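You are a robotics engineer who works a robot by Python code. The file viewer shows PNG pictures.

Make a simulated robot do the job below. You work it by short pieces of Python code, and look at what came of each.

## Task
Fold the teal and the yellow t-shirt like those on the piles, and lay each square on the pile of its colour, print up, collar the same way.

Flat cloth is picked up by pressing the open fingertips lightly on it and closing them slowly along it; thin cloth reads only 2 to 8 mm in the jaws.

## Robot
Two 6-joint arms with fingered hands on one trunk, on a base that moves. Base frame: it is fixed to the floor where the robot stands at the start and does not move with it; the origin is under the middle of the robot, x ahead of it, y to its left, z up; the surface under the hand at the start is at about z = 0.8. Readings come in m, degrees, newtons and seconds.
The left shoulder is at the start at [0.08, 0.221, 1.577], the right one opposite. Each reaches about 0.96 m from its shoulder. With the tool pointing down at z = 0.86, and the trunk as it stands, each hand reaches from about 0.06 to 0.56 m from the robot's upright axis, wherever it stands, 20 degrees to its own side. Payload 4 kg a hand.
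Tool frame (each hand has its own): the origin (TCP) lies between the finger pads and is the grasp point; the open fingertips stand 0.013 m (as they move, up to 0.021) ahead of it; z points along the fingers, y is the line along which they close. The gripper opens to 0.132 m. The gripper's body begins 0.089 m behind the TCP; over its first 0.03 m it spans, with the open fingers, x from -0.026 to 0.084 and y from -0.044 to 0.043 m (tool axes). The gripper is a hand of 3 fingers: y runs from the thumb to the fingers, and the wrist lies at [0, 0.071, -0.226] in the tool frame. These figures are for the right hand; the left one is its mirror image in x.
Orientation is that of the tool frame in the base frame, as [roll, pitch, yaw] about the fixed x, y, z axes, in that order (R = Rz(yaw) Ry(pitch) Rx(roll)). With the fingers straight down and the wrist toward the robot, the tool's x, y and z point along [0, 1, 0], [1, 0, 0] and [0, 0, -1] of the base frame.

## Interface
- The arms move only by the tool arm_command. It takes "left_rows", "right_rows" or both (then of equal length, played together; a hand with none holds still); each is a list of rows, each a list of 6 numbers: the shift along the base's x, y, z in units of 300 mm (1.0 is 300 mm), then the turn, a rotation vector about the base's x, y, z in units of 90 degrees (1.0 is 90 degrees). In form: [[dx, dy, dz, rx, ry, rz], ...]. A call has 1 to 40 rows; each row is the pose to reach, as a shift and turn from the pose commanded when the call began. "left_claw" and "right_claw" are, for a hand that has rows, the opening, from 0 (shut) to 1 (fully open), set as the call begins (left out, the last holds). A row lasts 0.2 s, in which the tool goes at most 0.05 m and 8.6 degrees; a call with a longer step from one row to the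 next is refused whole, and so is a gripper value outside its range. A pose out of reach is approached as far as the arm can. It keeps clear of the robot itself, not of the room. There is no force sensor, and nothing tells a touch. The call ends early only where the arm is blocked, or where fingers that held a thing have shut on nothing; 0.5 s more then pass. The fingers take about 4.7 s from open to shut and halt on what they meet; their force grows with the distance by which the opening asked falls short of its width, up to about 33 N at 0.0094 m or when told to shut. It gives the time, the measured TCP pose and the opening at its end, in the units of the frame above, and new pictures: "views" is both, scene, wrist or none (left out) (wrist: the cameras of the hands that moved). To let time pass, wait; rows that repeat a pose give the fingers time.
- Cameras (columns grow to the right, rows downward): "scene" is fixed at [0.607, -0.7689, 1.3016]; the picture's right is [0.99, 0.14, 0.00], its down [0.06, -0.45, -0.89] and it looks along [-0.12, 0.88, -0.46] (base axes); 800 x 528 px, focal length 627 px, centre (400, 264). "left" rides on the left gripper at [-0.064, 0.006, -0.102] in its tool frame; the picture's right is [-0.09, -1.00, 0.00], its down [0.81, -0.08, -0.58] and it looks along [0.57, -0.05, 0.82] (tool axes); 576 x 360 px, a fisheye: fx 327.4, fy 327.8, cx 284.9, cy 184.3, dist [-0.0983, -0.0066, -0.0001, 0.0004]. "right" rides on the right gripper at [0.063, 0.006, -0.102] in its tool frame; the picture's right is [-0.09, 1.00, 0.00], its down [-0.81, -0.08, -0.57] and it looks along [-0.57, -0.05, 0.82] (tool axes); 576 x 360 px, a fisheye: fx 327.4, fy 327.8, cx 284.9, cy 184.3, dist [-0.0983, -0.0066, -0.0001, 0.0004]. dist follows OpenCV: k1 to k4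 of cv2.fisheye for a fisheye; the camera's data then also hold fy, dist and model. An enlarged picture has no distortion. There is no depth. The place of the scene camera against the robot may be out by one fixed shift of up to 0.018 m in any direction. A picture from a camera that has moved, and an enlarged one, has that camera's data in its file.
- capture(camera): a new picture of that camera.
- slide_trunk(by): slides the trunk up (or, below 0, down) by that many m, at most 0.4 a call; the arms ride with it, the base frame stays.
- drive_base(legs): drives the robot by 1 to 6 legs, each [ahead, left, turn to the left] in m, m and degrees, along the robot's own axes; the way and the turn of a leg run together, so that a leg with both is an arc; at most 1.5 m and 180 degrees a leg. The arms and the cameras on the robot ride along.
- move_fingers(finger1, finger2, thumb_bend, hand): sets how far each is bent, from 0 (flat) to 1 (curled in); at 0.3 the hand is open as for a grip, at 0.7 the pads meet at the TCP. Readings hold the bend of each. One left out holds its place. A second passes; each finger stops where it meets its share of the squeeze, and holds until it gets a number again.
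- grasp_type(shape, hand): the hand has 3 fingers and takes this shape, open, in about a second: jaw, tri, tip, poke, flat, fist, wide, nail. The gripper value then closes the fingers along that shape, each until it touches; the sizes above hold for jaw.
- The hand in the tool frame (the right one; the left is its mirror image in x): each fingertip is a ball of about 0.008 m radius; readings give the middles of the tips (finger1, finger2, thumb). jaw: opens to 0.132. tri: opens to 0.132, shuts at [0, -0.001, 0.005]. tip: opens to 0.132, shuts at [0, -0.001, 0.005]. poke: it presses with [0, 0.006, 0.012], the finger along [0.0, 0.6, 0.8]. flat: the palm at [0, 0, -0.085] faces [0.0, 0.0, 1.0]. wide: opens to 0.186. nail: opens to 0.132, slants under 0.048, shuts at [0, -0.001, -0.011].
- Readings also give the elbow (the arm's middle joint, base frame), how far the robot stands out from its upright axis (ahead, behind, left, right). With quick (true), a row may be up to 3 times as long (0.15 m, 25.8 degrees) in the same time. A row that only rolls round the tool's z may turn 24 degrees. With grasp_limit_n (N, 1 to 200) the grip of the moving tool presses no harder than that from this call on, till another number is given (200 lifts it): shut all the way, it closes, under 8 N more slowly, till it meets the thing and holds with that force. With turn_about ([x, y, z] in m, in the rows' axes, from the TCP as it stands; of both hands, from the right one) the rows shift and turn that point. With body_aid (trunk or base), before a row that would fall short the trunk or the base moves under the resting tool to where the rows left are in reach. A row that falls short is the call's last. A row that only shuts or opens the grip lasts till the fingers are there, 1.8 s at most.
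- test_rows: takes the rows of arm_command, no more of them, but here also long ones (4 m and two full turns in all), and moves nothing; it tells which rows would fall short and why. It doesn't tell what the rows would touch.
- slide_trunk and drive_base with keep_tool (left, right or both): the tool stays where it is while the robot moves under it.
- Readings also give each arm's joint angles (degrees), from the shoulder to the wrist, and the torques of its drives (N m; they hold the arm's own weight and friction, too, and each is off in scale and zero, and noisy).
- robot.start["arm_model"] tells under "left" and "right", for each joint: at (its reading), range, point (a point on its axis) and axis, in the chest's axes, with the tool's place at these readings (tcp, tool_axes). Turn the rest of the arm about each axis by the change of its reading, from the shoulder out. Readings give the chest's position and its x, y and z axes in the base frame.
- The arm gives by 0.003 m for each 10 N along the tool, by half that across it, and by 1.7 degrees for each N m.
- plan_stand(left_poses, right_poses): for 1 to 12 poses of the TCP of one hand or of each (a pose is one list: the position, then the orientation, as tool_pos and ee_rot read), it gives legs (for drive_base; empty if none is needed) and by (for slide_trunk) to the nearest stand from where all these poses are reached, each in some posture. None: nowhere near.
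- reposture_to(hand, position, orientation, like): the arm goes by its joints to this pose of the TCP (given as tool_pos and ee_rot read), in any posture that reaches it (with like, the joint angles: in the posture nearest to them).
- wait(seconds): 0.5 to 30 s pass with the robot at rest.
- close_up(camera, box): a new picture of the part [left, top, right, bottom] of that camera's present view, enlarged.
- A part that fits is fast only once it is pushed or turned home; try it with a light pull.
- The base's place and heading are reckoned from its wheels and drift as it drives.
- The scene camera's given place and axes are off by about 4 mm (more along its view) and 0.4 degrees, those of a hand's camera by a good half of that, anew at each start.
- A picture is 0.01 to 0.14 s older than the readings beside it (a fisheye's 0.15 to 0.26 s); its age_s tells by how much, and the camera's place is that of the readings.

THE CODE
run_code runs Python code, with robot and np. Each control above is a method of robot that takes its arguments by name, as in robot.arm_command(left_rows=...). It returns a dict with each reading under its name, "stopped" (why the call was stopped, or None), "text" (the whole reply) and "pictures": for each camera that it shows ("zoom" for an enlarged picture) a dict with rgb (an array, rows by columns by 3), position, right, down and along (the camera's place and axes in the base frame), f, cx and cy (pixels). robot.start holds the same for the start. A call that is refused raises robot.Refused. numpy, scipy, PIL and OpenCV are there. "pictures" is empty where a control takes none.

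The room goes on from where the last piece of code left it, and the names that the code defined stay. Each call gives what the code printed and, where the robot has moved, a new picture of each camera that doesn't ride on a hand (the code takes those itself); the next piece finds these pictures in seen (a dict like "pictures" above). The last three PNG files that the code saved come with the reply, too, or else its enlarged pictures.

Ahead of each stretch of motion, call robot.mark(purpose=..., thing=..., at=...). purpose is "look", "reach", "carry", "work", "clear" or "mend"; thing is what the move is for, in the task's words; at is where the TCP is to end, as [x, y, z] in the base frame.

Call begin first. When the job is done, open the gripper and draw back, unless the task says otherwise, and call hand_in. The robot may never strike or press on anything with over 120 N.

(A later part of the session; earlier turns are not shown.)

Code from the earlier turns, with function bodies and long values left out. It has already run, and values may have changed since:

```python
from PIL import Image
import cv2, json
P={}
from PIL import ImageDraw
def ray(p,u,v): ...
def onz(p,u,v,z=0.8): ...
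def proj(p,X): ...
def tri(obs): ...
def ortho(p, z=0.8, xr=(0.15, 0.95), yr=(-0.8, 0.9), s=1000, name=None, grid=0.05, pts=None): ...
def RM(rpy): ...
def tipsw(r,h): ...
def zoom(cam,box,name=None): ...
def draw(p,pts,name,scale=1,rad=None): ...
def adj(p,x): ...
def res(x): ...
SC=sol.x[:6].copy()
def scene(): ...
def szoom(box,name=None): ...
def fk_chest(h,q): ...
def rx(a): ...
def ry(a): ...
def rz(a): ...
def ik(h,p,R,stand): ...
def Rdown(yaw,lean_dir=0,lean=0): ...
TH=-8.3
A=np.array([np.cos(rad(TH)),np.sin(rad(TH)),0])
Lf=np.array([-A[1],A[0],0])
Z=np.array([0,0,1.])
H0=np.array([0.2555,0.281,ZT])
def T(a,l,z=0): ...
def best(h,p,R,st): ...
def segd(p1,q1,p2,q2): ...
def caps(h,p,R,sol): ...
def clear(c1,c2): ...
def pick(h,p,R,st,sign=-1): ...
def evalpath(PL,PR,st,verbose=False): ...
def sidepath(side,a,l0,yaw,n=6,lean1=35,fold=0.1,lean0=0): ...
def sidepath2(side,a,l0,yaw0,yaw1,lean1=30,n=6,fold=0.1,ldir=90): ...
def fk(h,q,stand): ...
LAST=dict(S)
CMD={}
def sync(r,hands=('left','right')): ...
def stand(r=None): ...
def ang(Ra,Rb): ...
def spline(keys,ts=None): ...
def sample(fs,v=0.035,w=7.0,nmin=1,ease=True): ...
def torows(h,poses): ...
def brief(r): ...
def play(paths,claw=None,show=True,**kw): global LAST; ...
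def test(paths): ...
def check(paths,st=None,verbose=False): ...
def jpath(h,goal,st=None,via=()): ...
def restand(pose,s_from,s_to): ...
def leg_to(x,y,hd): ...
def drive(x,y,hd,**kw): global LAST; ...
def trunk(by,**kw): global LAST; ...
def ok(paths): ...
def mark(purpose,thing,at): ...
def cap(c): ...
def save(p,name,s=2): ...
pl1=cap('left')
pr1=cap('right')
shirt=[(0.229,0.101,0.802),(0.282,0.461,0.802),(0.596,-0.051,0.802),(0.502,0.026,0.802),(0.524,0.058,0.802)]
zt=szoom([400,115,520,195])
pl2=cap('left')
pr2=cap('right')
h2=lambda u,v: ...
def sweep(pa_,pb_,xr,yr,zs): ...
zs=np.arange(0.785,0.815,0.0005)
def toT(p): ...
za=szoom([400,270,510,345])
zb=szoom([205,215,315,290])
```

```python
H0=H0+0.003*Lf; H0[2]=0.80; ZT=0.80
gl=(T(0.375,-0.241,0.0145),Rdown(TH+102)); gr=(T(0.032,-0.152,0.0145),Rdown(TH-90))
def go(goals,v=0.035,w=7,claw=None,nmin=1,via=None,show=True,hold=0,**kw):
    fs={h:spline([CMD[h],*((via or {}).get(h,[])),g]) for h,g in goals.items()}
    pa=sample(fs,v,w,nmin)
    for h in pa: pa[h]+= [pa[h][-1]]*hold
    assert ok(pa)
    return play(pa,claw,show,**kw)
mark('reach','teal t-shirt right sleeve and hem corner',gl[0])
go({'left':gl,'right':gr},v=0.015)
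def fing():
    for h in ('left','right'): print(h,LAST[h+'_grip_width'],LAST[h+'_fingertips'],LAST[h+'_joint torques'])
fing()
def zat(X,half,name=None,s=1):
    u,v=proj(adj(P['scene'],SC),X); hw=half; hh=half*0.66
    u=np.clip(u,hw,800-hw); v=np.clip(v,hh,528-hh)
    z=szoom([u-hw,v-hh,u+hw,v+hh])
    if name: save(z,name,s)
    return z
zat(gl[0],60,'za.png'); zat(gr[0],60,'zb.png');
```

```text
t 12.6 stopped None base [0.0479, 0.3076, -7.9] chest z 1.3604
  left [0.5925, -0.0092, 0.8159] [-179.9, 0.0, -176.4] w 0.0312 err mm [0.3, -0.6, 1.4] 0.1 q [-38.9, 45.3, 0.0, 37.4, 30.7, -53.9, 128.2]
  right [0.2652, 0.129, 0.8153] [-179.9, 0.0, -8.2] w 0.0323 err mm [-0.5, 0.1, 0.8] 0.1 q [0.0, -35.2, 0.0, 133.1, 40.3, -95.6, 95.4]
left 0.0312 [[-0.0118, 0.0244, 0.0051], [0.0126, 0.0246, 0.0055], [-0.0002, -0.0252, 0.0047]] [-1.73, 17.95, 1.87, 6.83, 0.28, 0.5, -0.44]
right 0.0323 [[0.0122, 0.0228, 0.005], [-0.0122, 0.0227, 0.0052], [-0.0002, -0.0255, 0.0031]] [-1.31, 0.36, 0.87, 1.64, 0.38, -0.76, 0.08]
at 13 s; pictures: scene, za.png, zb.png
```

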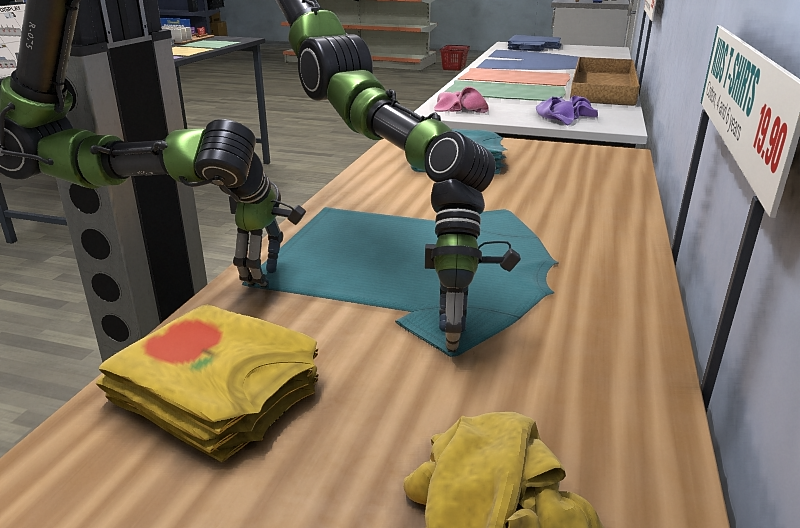

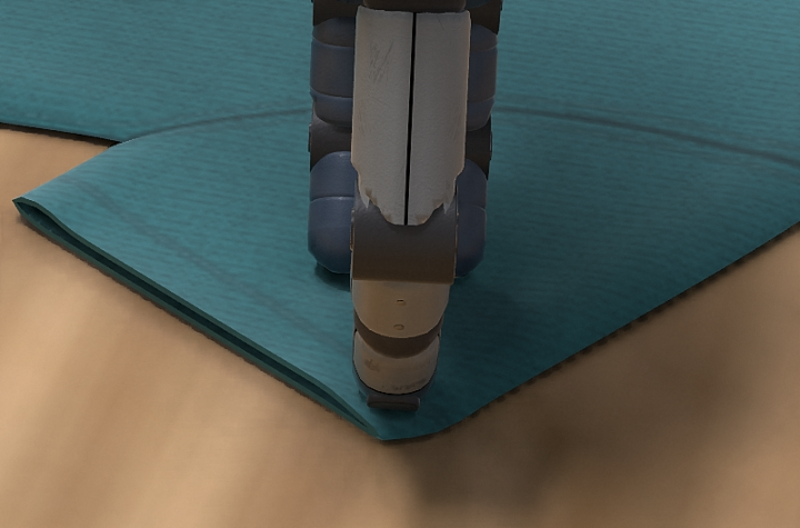

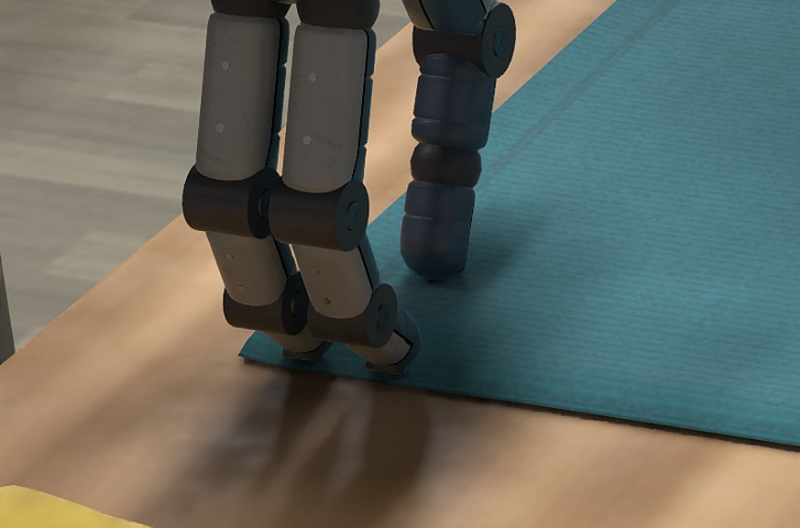

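```python
def pinch(shifts,dz=-0.003,n=6,hold=2,pre=True,**kw):
    """shifts: hand->horizontal shift while closing"""
    pa={}
    for h,s in shifts.items():
        p,R=CMD[h]; pa[h]=[(p+Z*dz+np.array(s)*min(i/(n-1),1),R) for i in range(n+hold)]
    return play(pa,claw={h:0 for h in shifts},**kw)
mark('work','pinch the teal t-shirt',gl[0])
pinch({'left':CMD['left'][1][:,1]*0.012,'right':-CMD['right'][1][:,1]*0.012},dz=-0.0035)
fing()
zat(gl[0],60,'za.png'); zat(gr[0],60,'zb.png');
def hands(name='h.png',s=1.4):
    global PL_,PR_
    PL_=cap('left'); PR_=cap('right')
    im=np.hstack([PL_['rgb'],PR_['rgb']]); Image.fromarray(im).resize((int(im.shape[1]*s),int(im.shape[0]*s)),Image.LANCZOS).save(name)
hands()
```

```text
t 14.9 stopped None base [0.0479, 0.3076, -7.9] chest z 1.3603
  left [0.5922, 0.0023, 0.8163] [-179.7, 0.1, -176.4] w 0.0 err mm [0.8, -1.0, 5.3] 0.3 q [-38.2, 42.6, 0.0, 42.3, 30.4, -56.0, 128.7]
  right [0.2673, 0.1414, 0.8145] [-180.0, -0.2, -8.2] w 0.0 err mm [-0.1, 0.6, 3.5] 0.2 q [-4.5, -35.0, 0.0, 132.8, 39.9, -92.7, 98.7]
left 0.0 [[-0.0118, 0.0055, 0.0049], [0.0111, 0.0064, 0.0062], [0.0001, -0.0048, 0.0052]] [-2.04, 11.49, 2.14, 4.47, -0.15, 0.03, -0.46]
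right 0.0 [[0.0124, 0.0051, 0.0052], [-0.0125, 0.0044, 0.0039], [-0.0005, -0.0078, 0.0028]] [-1.81, -1.56, 1.25, 0.21, -0.08, -0.5, 0.05]
at 16 s; pictures: scene, za.png, zb.png, h.png
```

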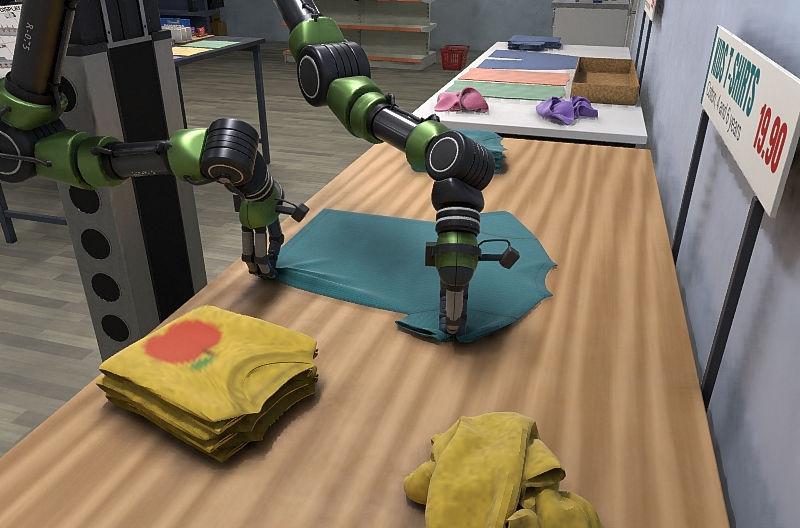

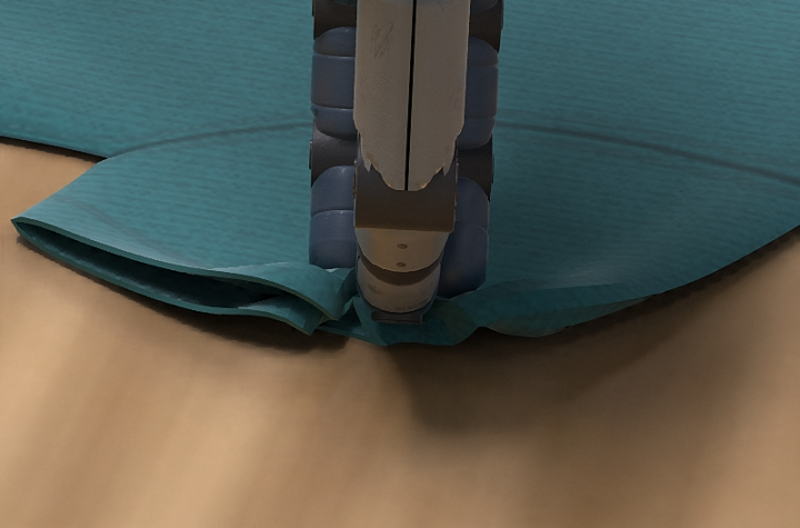

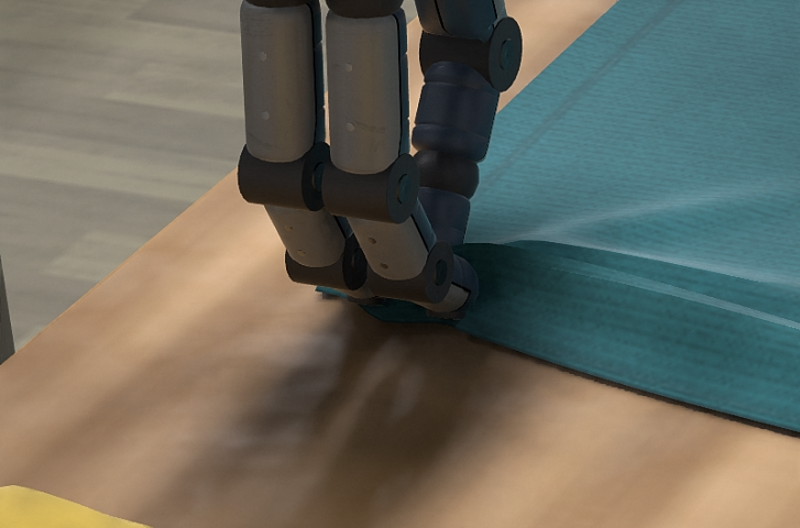

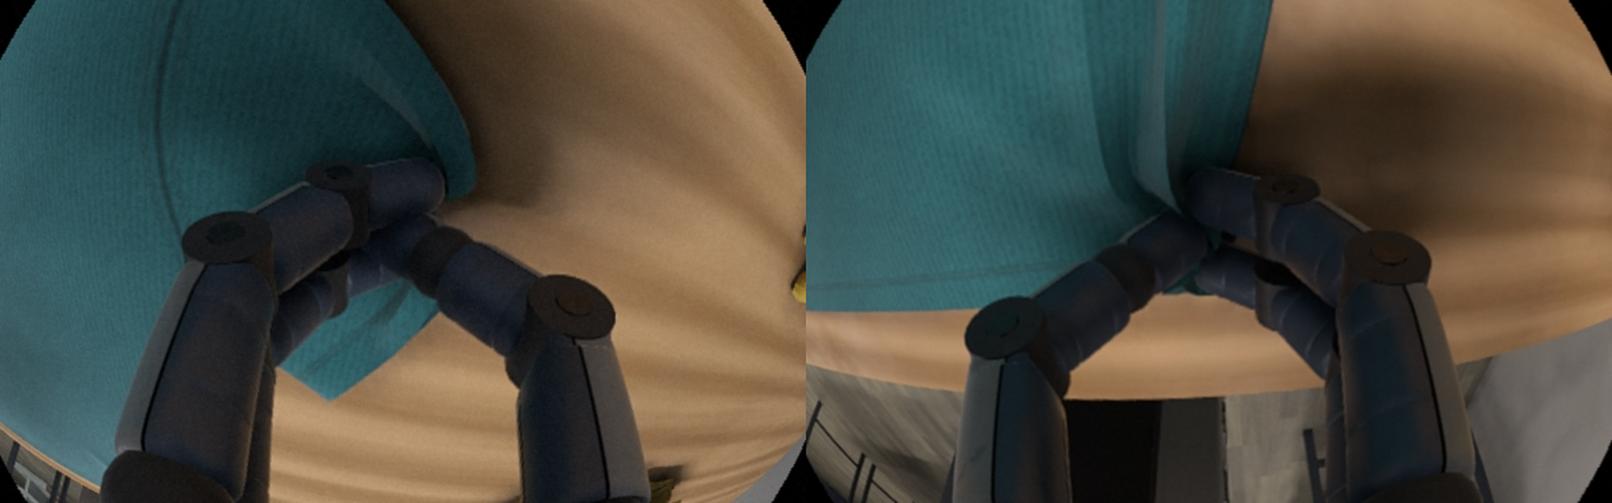

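```python
print(toT(CMD['left'][0]),toT(CMD['right'][0]))
mark('work','fold the right side of the teal t-shirt',T(0.375,0.02,0.03))
go({'left':(T(0.373,-0.212,0.065),Rdown(TH+102,TH+90,5)),'right':(T(0.032,-0.133,0.04),Rdown(TH-90,TH+90,5))},v=0.015)
fing()
zat(CMD['left'][0],90,'za.png'); zat(CMD['right'][0],70,'zb.png'); hands()
```

```text
[ 0.3725 -0.2293  0.011 ] [ 0.032 -0.14   0.011]
t 18.0 stopped None base [0.0479, 0.3076, -7.9] chest z 1.3602
  left [0.5938, 0.0213, 0.8646] [-175.3, -1.1, -176.5] w 0.0 err mm [-0.6, 1.0, -0.4] 0.3 q [-35.4, 36.1, 0.0, 61.1, 32.8, -65.8, 131.8]
  right [0.2682, 0.1477, 0.8394] [175.1, 0.0, -8.2] w 0.0 err mm [-0.2, -0.0, -0.6] 0.1 q [-14.0, -34.0, 0.0, 137.4, 33.7, -92.8, 109.4]
left 0.0 [[-0.0116, -0.0023, 0.0019], [0.012, 0.0011, 0.0042], [0.0001, 0.0011, -0.0001]] [-1.53, 17.24, 1.79, 9.31, 0.42, 0.33, -0.23]
right 0.0 [[0.0123, 0.0041, 0.004], [-0.0123, 0.0034, 0.0035], [0.0001, -0.0062, 0.0032]] [-0.55, 1.45, 1.69, 3.83, 0.32, -0.35, 0.06]
at 18 s; pictures: scene, za.png, zb.png, h.png
```

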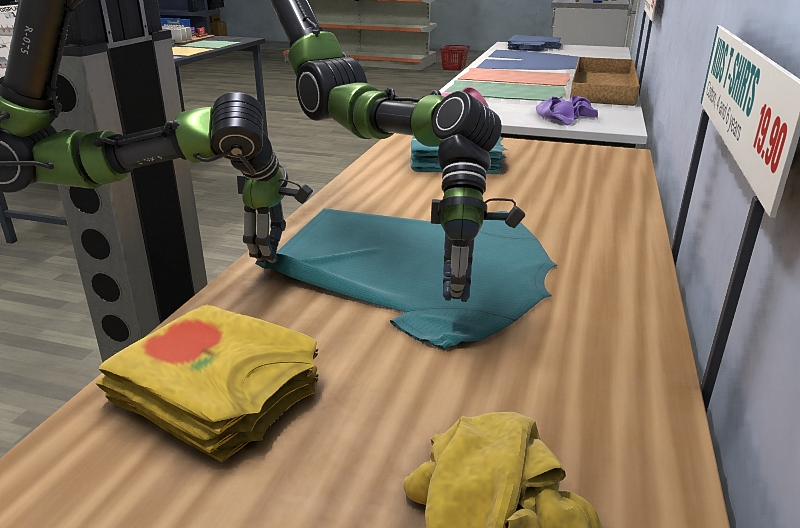

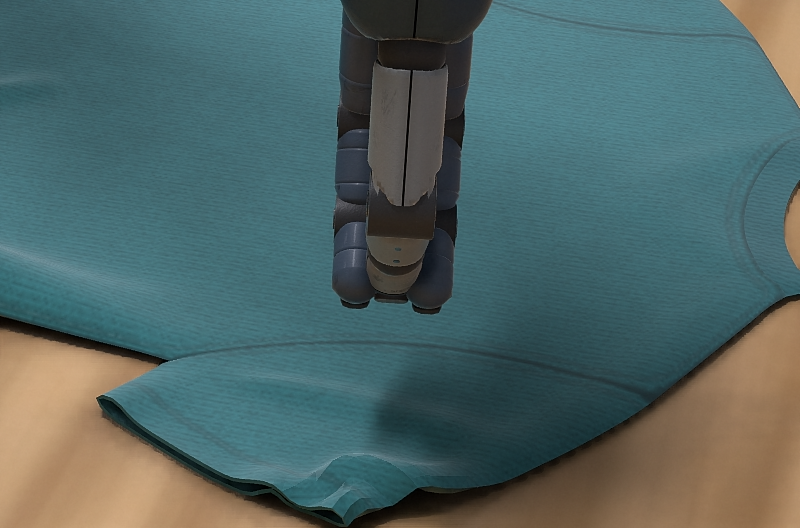

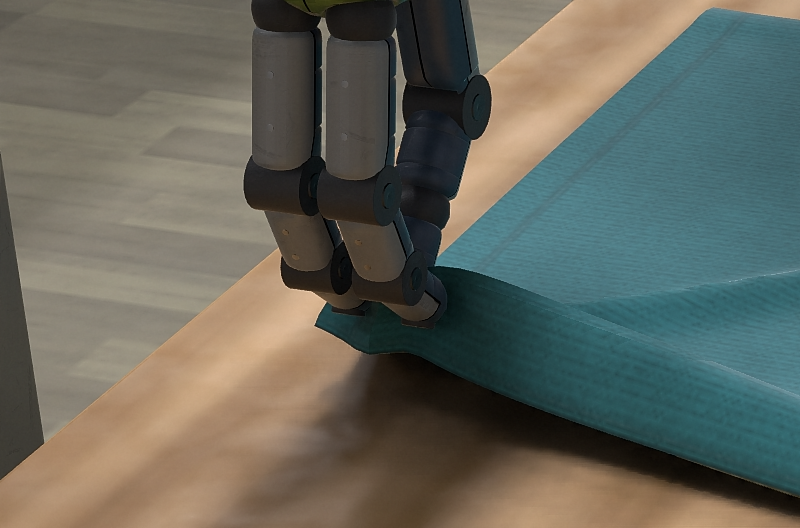

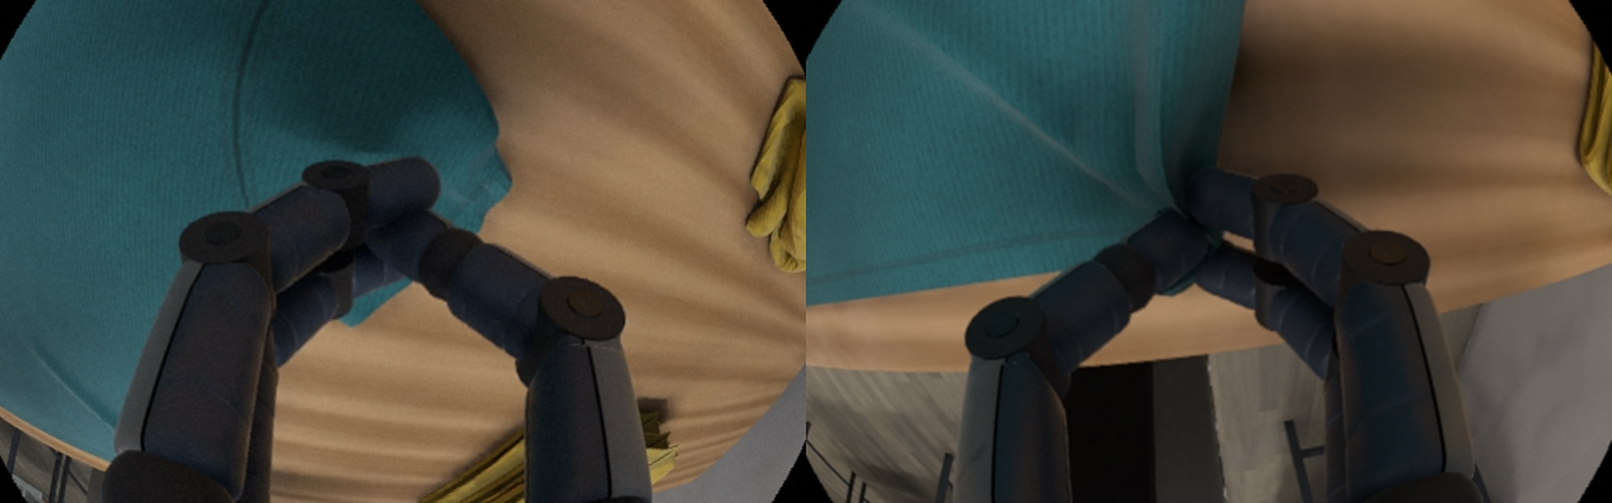

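```python
def held(h):
    f=np.array(LAST[h+'_fingertips']); return round(float((f[0,1]+f[1,1])/2-f[2,1]),4)
def orthoT(p,z=0.803,ar=(-0.08,0.58),lr=(-0.36,0.36),s=1500,name='o.png',pts=None,frame=None):
    O,a_,l_=frame or (H0,A,Lf)
    Hh=int(round((ar[1]-ar[0])*s)); W=int(round((lr[1]-lr[0])*s))
    aa=ar[1]-np.arange(Hh)/s; ll=lr[1]-np.arange(W)/s
    X=np.array([O[0],O[1],z])+aa[:,None,None]*a_+ll[None,:,None]*l_
    uv=proj(p,X).astype(np.float32); im=cv2.remap(p['rgb'],uv[...,0],uv[...,1],cv2.INTER_CUBIC)
    I=Image.fromarray(im); d=ImageDraw.Draw(I,'RGBA')
    for x in np.arange(np.ceil(ar[0]/.05-1e-6)*.05,ar[1]+1e-6,.05):
        r=(ar[1]-x)*s; d.line([(0,r),(W,r)],fill=(255,255,255,70)); d.text((2,r-11),'%.2f'%x,fill=(255,255,255,255))
    for y in np.arange(np.ceil(lr[0]/.05-1e-6)*.05,lr[1]+1e-6,.05):
        c=(lr[1]-y)*s; d.line([(c,0),(c,Hh)],fill=(255,255,255,70)); d.text((c+2,2),'%.2f'%y,fill=(255,255,255,255))
    for q in (pts if pts is not None else []):
        dq=np.array(q)-O; c=(lr[1]-dq@l_)*s; r=(ar[1]-dq@a_)*s; d.ellipse([c-4,r-4,c+4,r+4],outline=(255,0,0,255))
    if name: I.save(name)
    return I
def overview(name='o.png',**kw):
    z=szoom([190,170,610,450]); orthoT(z,name=name,**kw); return z
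overview()
orthoT(PL_,ar=(0.2,0.5),lr=(-0.35,-0.05),s=2500,name='ol.png');
```

```text
at 18 s; pictures: o.png, ol.png
```

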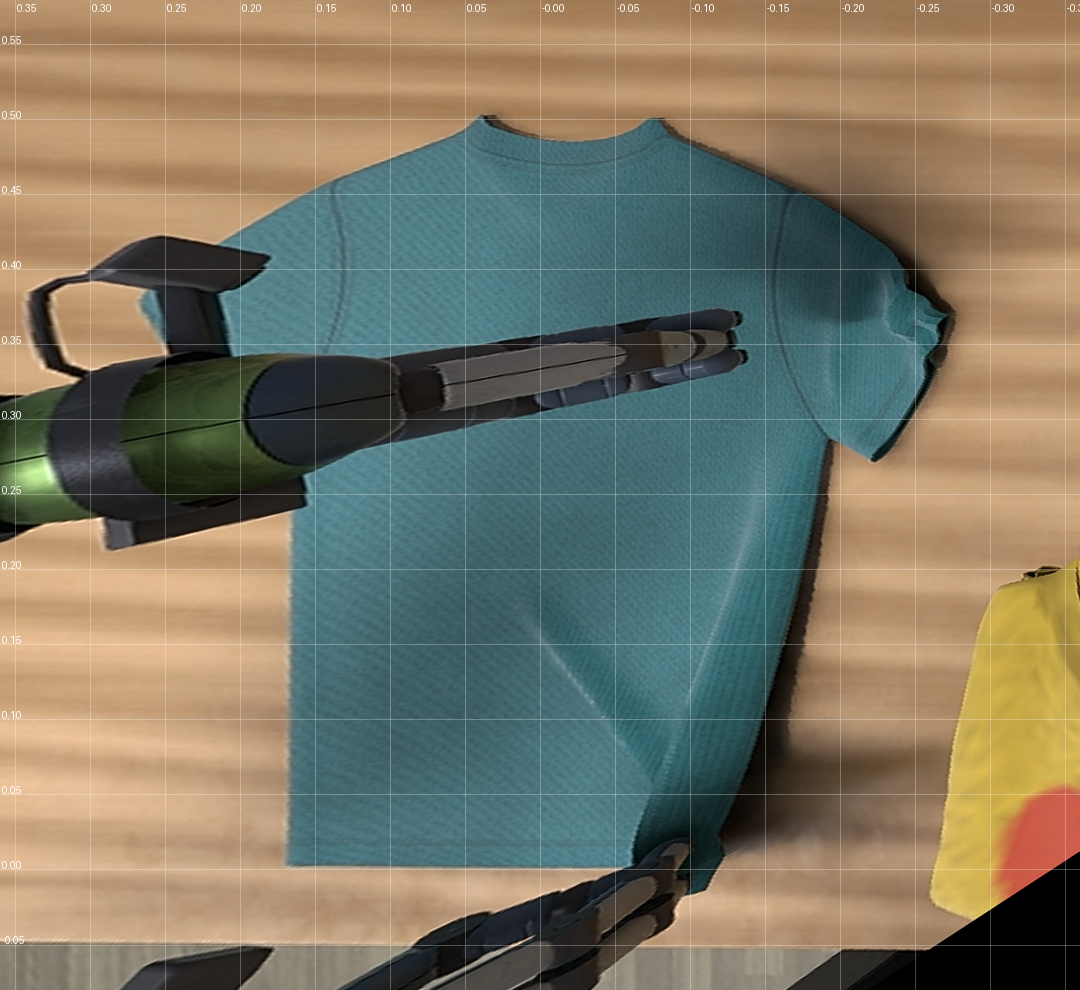

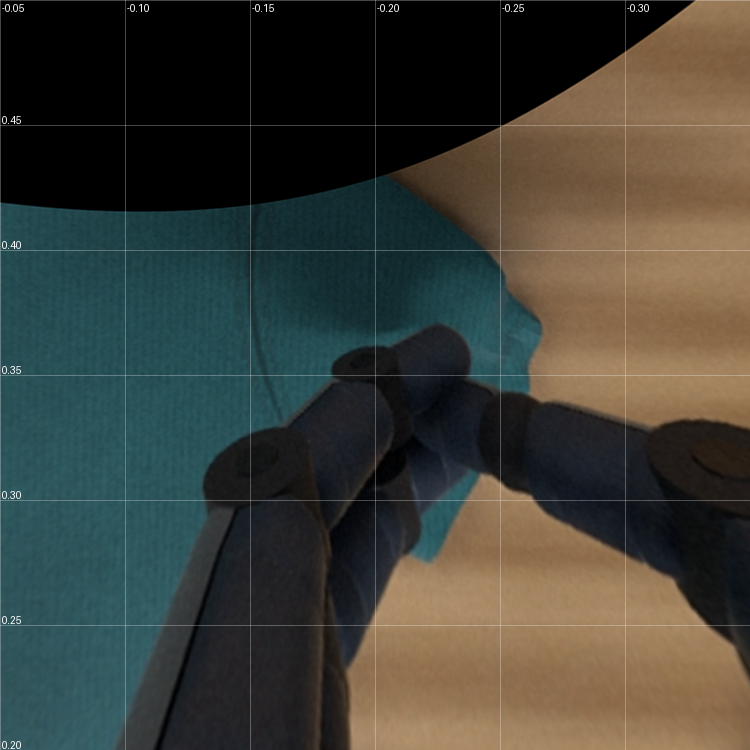

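```python
SC0=SC.copy(); SC[:3]+=0.005*Lf
mark('mend','teal t-shirt right sleeve',T(0.368,-0.222,0.013))
p0,R0_=CMD['left']; g=(T(0.368,-0.222,0.0135),Rdown(TH+95))
f=spline([CMD['left'],(T(0.369,-0.220,0.04),Rdown(TH+96)),g],[0,0.7,1])
pa={'left':[f(s) for s in np.linspace(0,1,13)[1:]]}
assert ok(pa); play(pa,claw={'left':0.05}); fing()
zat(CMD['left'][0],60,'za.png')
pinch({'left':CMD['left'][1][:,1]*0.027},dz=-0.0015,n=9,hold=2); fing(); print(held('left'),held('right'))
zat(CMD['left'][0],60,'zb.png'); hands()
```

```text
t 21.0 stopped None base [0.0479, 0.3077, -7.9] chest z 1.3603
  left [0.5878, 0.0114, 0.8161] [-180.0, -0.1, 176.8] w 0.0498 err mm [-0.2, 0.2, 2.6] 0.1 q [-37.3, 41.6, 0.0, 44.2, 33.2, -61.1, 121.9]
  right [0.2677, 0.148, 0.8393] [175.0, -0.1, -8.2] w 0.0 err mm [-0.7, 0.3, -0.7] 0.1 q [-14.0, -34.0, 0.0, 137.4, 33.7, -92.8, 109.4]
left 0.0498 [[-0.0123, 0.0336, 0.005], [0.012, 0.0327, 0.0054], [-0.0006, -0.033, 0.004]] [-1.52, 15.77, 1.42, 6.05, 0.21, 0.33, -0.41]
right 0.0 [[0.0123, 0.0041, 0.004], [-0.0123, 0.0034, 0.0035], [0.0001, -0.0062, 0.0032]] [-0.08, 1.34, 1.74, 3.77, 0.37, -0.49, -0.02]
t 23.8 stopped None base [0.0479, 0.3077, -7.9] chest z 1.3603
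  left [0.5895, 0.0387, 0.8165] [-179.9, 0.0, 176.8] w 0.0 err mm [-0.1, 0.6, 4.5] 0.1 q [-35.4, 37.2, 0.0, 52.2, 33.1, -65.0, 122.2]
  right [0.2679, 0.1484, 0.8393] [175.0, -0.1, -8.2] w 0.0 err mm [-0.5, 0.7, -0.7] 0.1 q [-13.9, -33.9, 0.0, 137.3, 33.8, -92.8, 109.4]
left 0.0 [[-0.0123, 0.0052, 0.0062], [0.0125, 0.0043, 0.0057], [0.0004, -0.0127, 0.0055]] [-1.84, 12.48, 2.09, 4.69, 0.04, 0.47, -0.41]
right 0.0 [[0.0123, 0.0041, 0.004], [-0.0123, 0.0034, 0.0035], [0.0001, -0.0062, 0.0032]] [0.1, 1.12, 1.5, 3.25, 0.43, -0.39, 0.09]
0.0175 0.01
at 24 s; pictures: scene, za.png, zb.png, h.png
```

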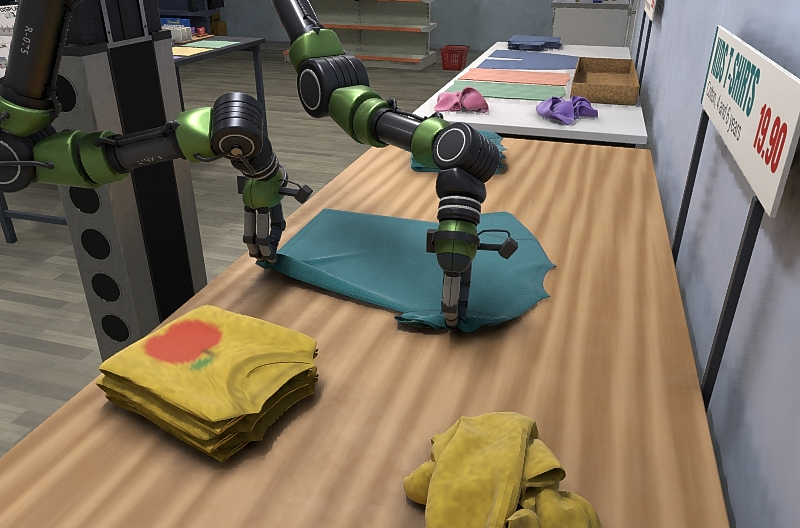

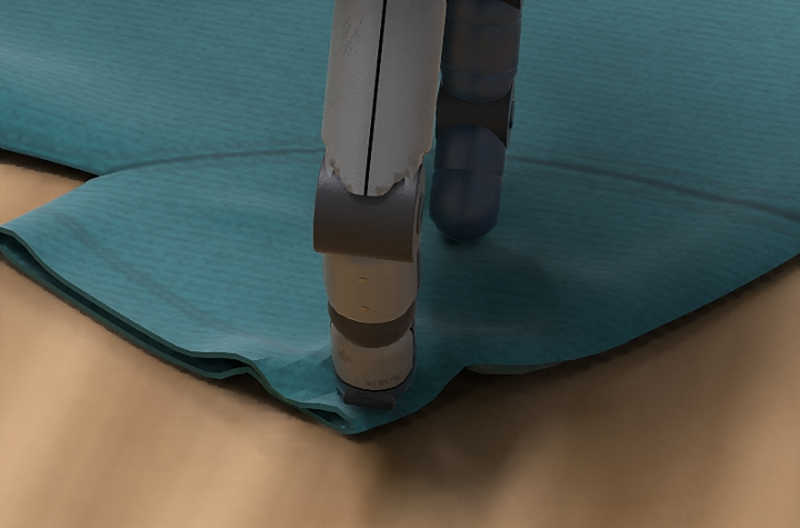

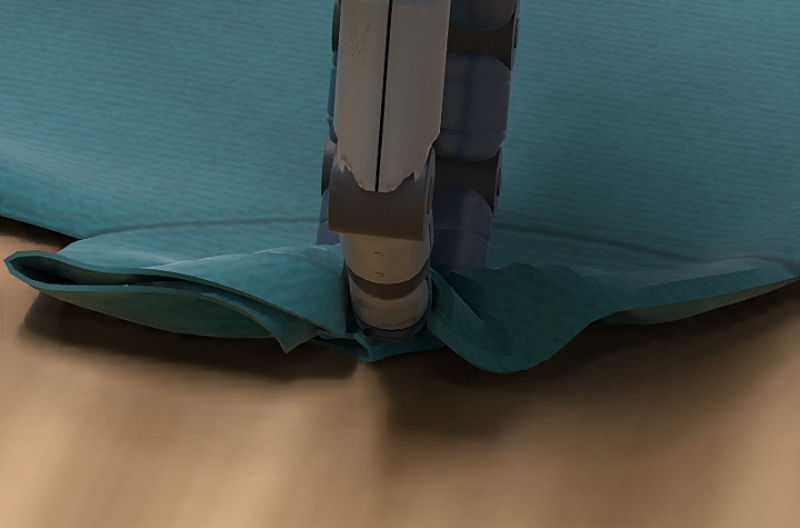

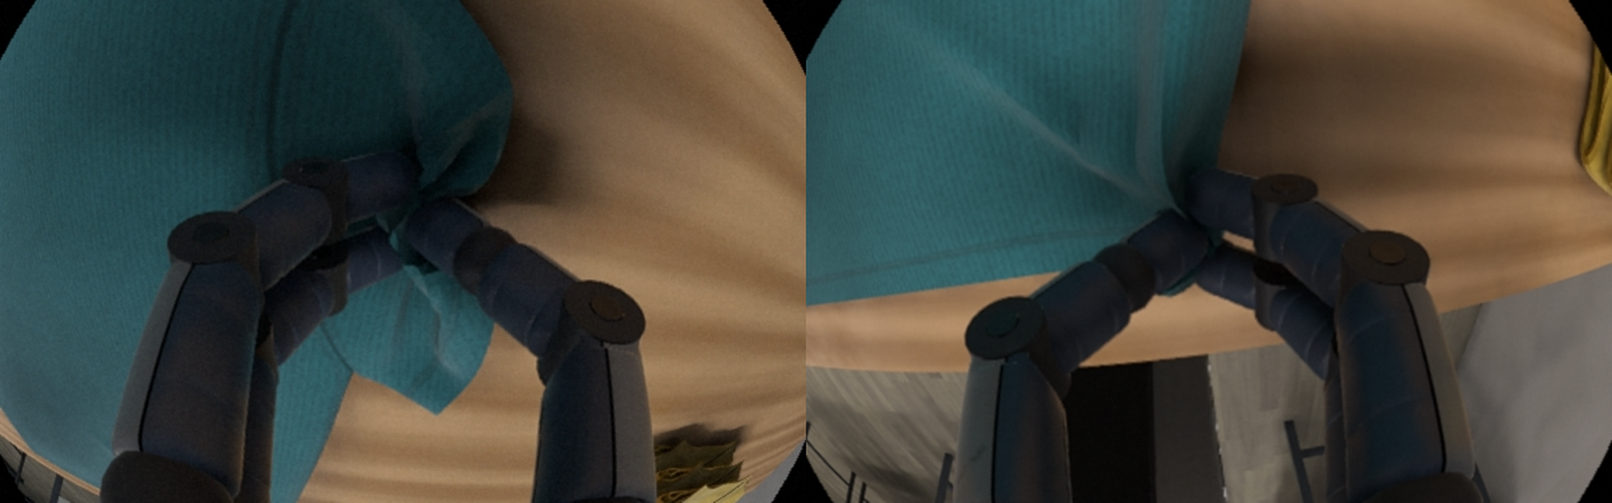

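```python
def tipat(p,R,d=0.012): return (np.array(p)-R[:,2]*d,R)
mark('work','fold the right side of the teal t-shirt',T(0.368,-0.04,0.03))
kl=[tipat(T(0.368,-0.168,0.052),Rdown(TH+93,TH+90,12)),tipat(T(0.368,-0.114,0.076),Rdown(TH+91,TH+90,27)),tipat(T(0.368,-0.066,0.058),Rdown(TH+90,TH+90,42))]
kr=[tipat(T(0.031,-0.125,0.032),Rdown(TH-90,TH+90,15)),tipat(T(0.03,-0.107,0.038),Rdown(TH-90,TH+90,28)),tipat(T(0.03,-0.088,0.034),Rdown(TH-90,TH+90,42))]
pa=sample({'left':spline([CMD['left']]+kl),'right':spline([CMD['right']]+kr)},v=0.02,w=5)
print(len(pa['left']),check(pa)); assert ok(pa); play(pa); print(held('left'),held('right'))
zat(T(0.25,-0.1,0.03),190,'za.png',2); hands()
```

```text
11 (np.float64(5.3), np.float64(0.057), np.float64(5.8))
t 27.6 stopped None base [0.0479, 0.3076, -7.9] chest z 1.3602
  left [0.6112, 0.1741, 0.8672] [-138.2, 0.1, 171.8] w 0.0 err mm [-0.5, 0.6, 0.3] 0.2 q [-8.8, 19.4, 0.0, 71.9, 81.6, -82.0, 92.3]
  right [0.275, 0.2003, 0.8418] [138.1, 0.2, -8.1] w 0.0 err mm [0.9, -0.2, -1.1] 0.3 q [-56.3, -13.1, 0.0, 121.3, -1.0, -109.8, 146.5]
0.0131 0.0105
at 28 s; pictures: scene, za.png, h.png
```

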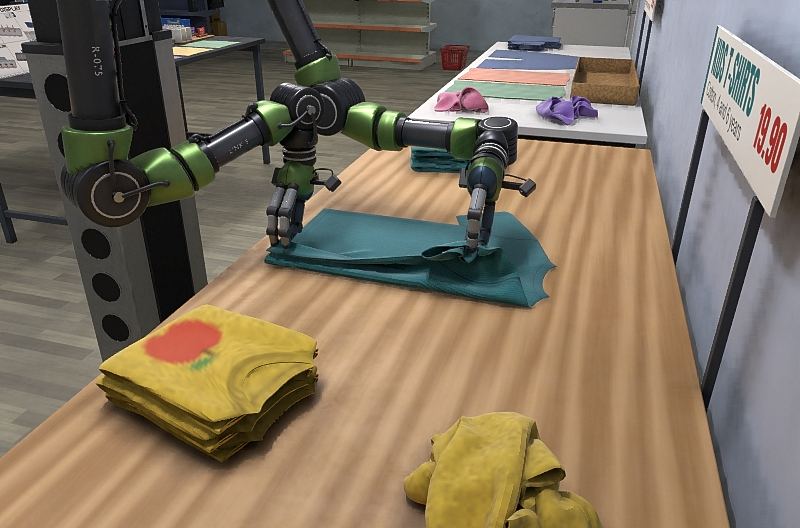

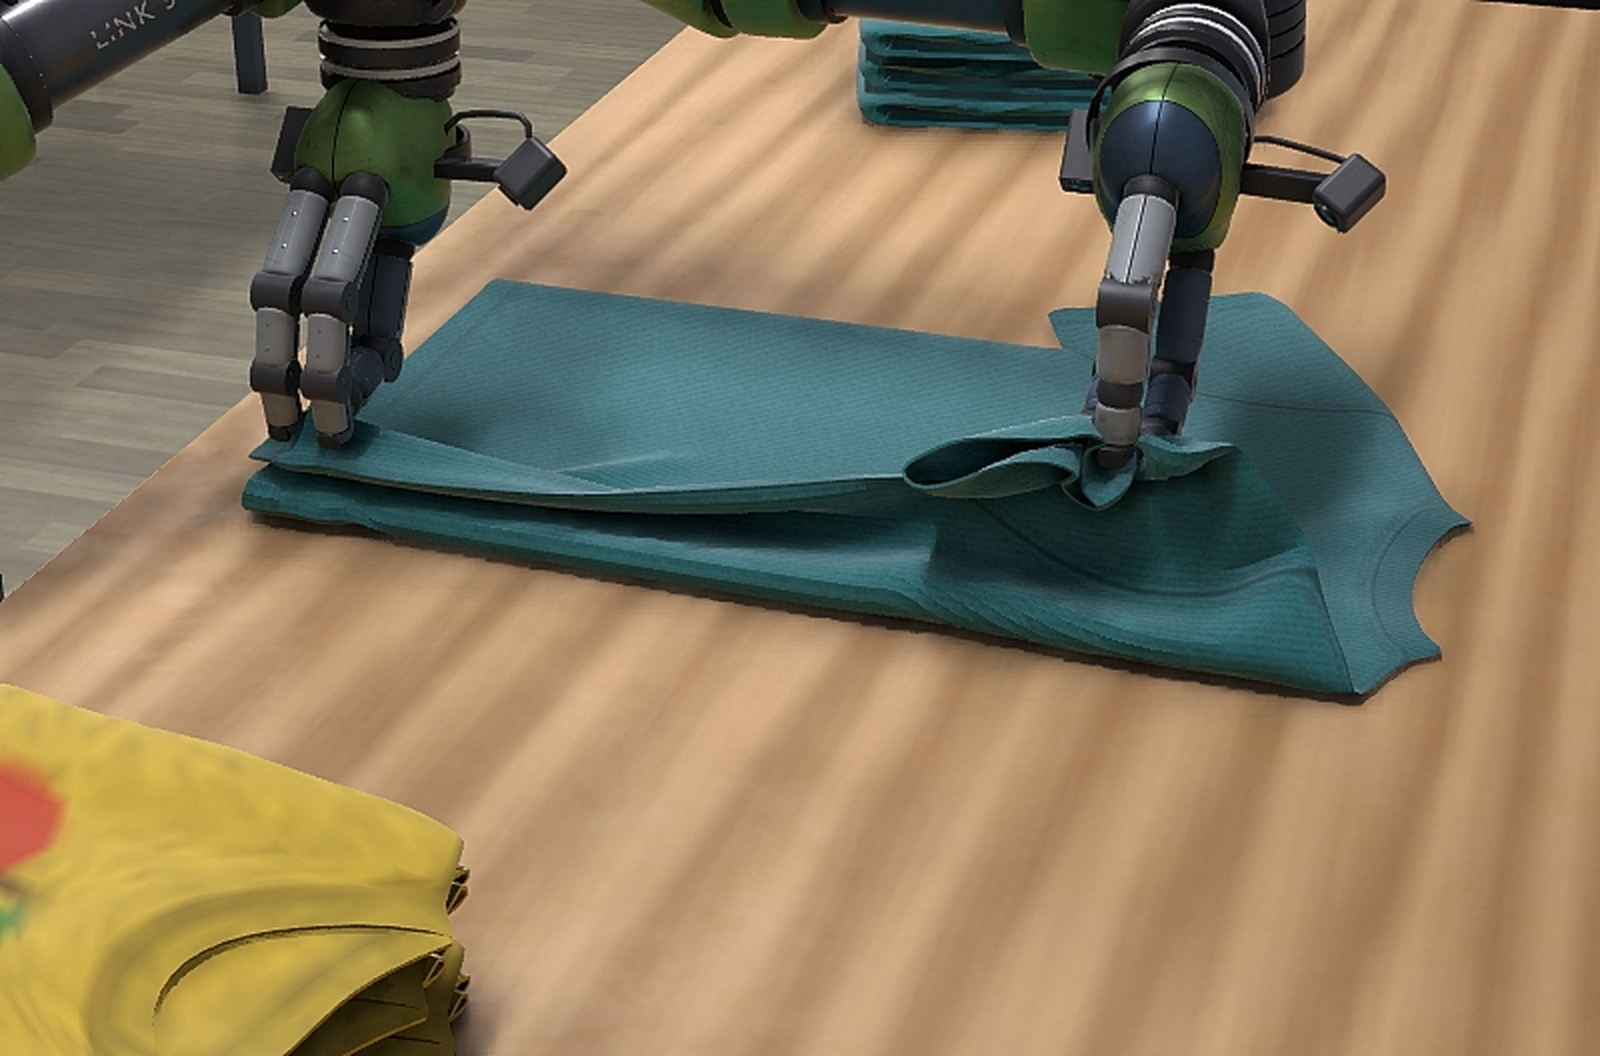

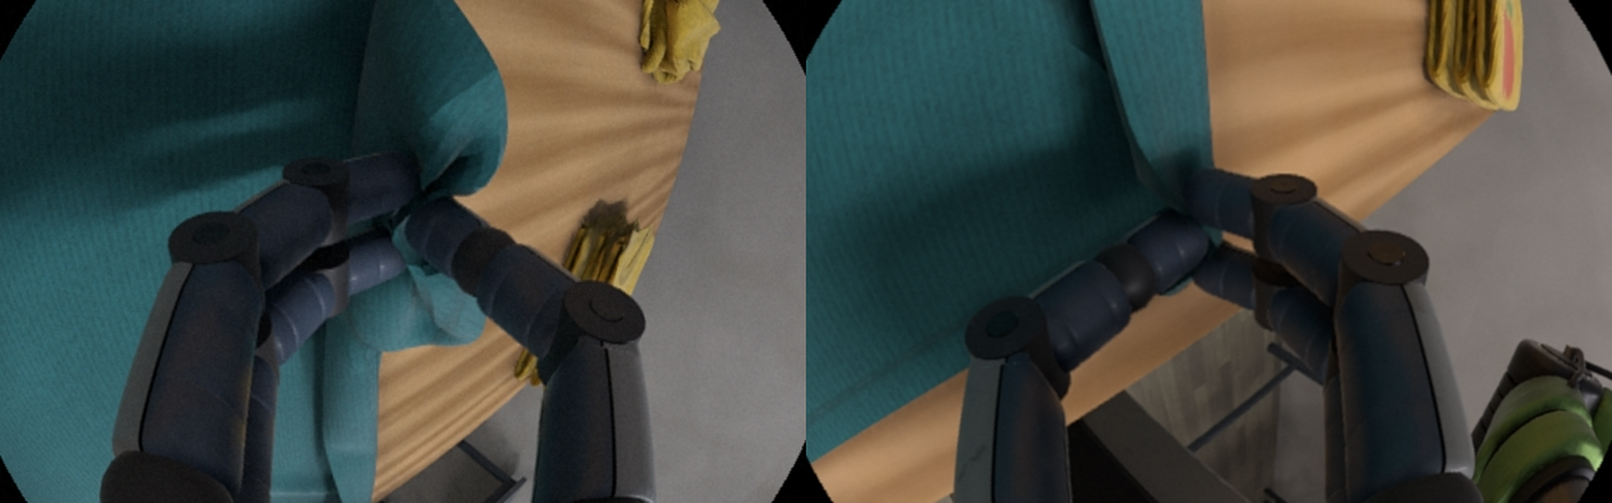

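```python
overview(z=0.803);
```

```text
at 28 s; pictures: o.png
```

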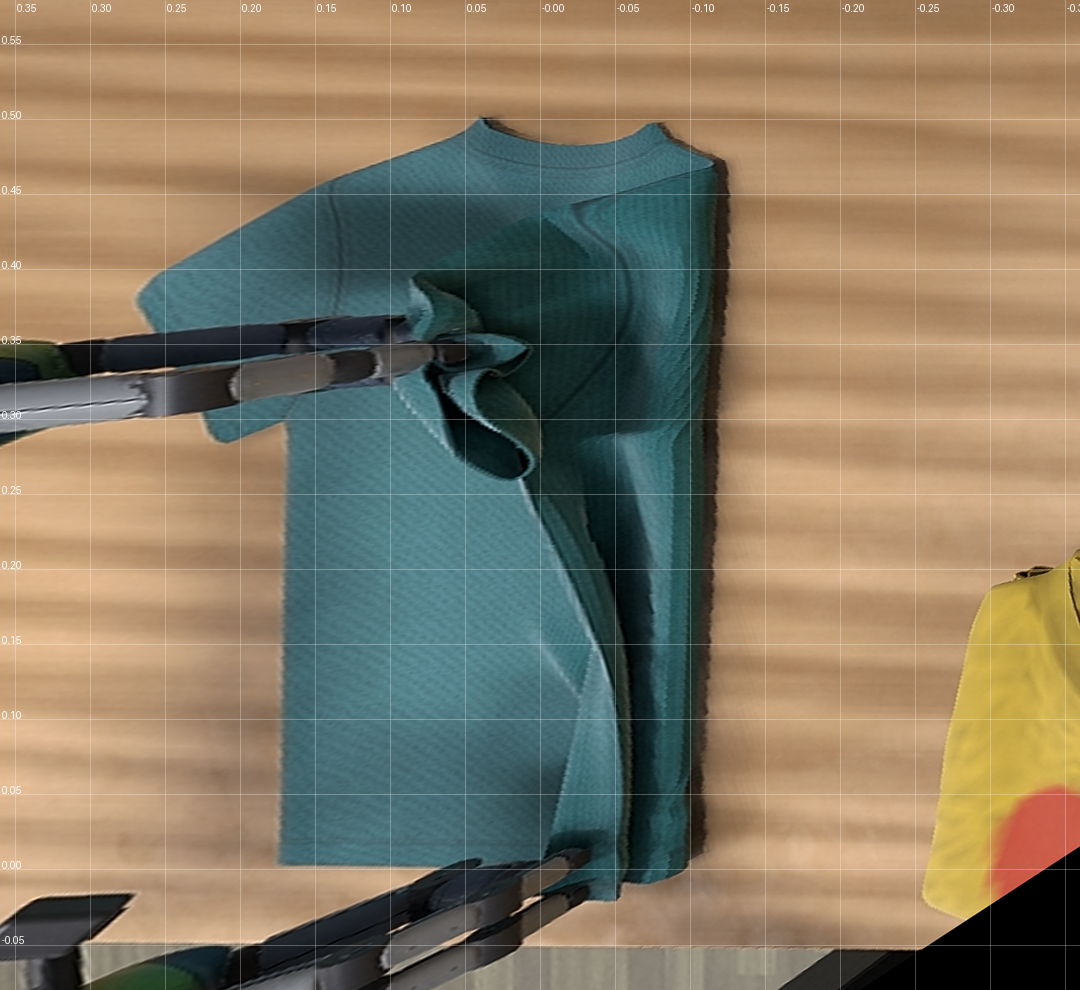

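```python
mark('work','fold the right side of the teal t-shirt',T(0.368,-0.04,0.04))
go({'left':tipat(T(0.368,-0.050,0.028),Rdown(TH+90,TH+90,45)),'right':tipat(T(0.03,-0.084,0.026),Rdown(TH-90,TH+90,43))},v=0.015,show=False)
mark('clear','teal t-shirt',T(0.368,0.02,0.1))
pa={}
for h in ('left','right'):
    p,R=CMD[h]
    pa[h]=[(p+(Lf*0.7+Z*0.7)*d,R) for d in (0,0,0.002,0.005,0.01,0.018,0.03,0.045,0.06,0.07)]
print(check(pa)); 
if not ok(pa):
    p,R=CMD['right']; pa['right']=[(p+(Lf*0.7+Z*0.7)*d,Rdown(TH-90,TH+90,43-d*350)) for d in (0,0,0.002,0.005,0.01,0.018,0.03,0.045,0.06,0.07)]
    print(check(pa)); assert ok(pa)
play(pa,claw={'left':0.04,'right':0.04})
zat(T(0.25,-0.05,0.02),190,'za.png',2); hands()
```

```text
(np.float64(-2.8), np.float64(0.025), np.float64(2.2))
right hand would fall short: row 9, 10 (row 9: joint 5 at its end (1 is at the shoulder); short by 0.013 m and 0.0 degrees; the last pose is in reach with the trunk moved by 0.05 m; with body_aid the robot looks for a place from which the rows are in reach)
left fingertips at the last pose, as now bent (base frame): [[0.632, 0.237, 0.879], [0.609, 0.24, 0.88], [0.619, 0.23, 0.89]]
right fingertips at the last pose, as now bent (base frame): [[0.294, 0.246, 0.883], [0.27, 0.249, 0.883], [0.283, 0.257, 0.877]]
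(np.float64(6.0), np.float64(0.054), np.float64(3.3))
t 32.5 stopped None base [0.0479, 0.3076, -7.9] chest z 1.3602
  left [0.6206, 0.2394, 0.8854] [-135.0, 0.1, 171.7] w 0.0407 err mm [-0.6, 1.1, -0.1] 0.1 q [-0.6, 18.4, 0.0, 74.5, 85.0, -90.3, 92.7]
  right [0.2827, 0.253, 0.8833] [161.2, 0.0, -8.2] w 0.0414 err mm [1.0, -0.1, -0.5] 0.3 q [-51.7, -15.1, 0.0, 134.0, 13.0, -101.5, 146.7]
at 33 s; pictures: scene, za.png, h.png
```

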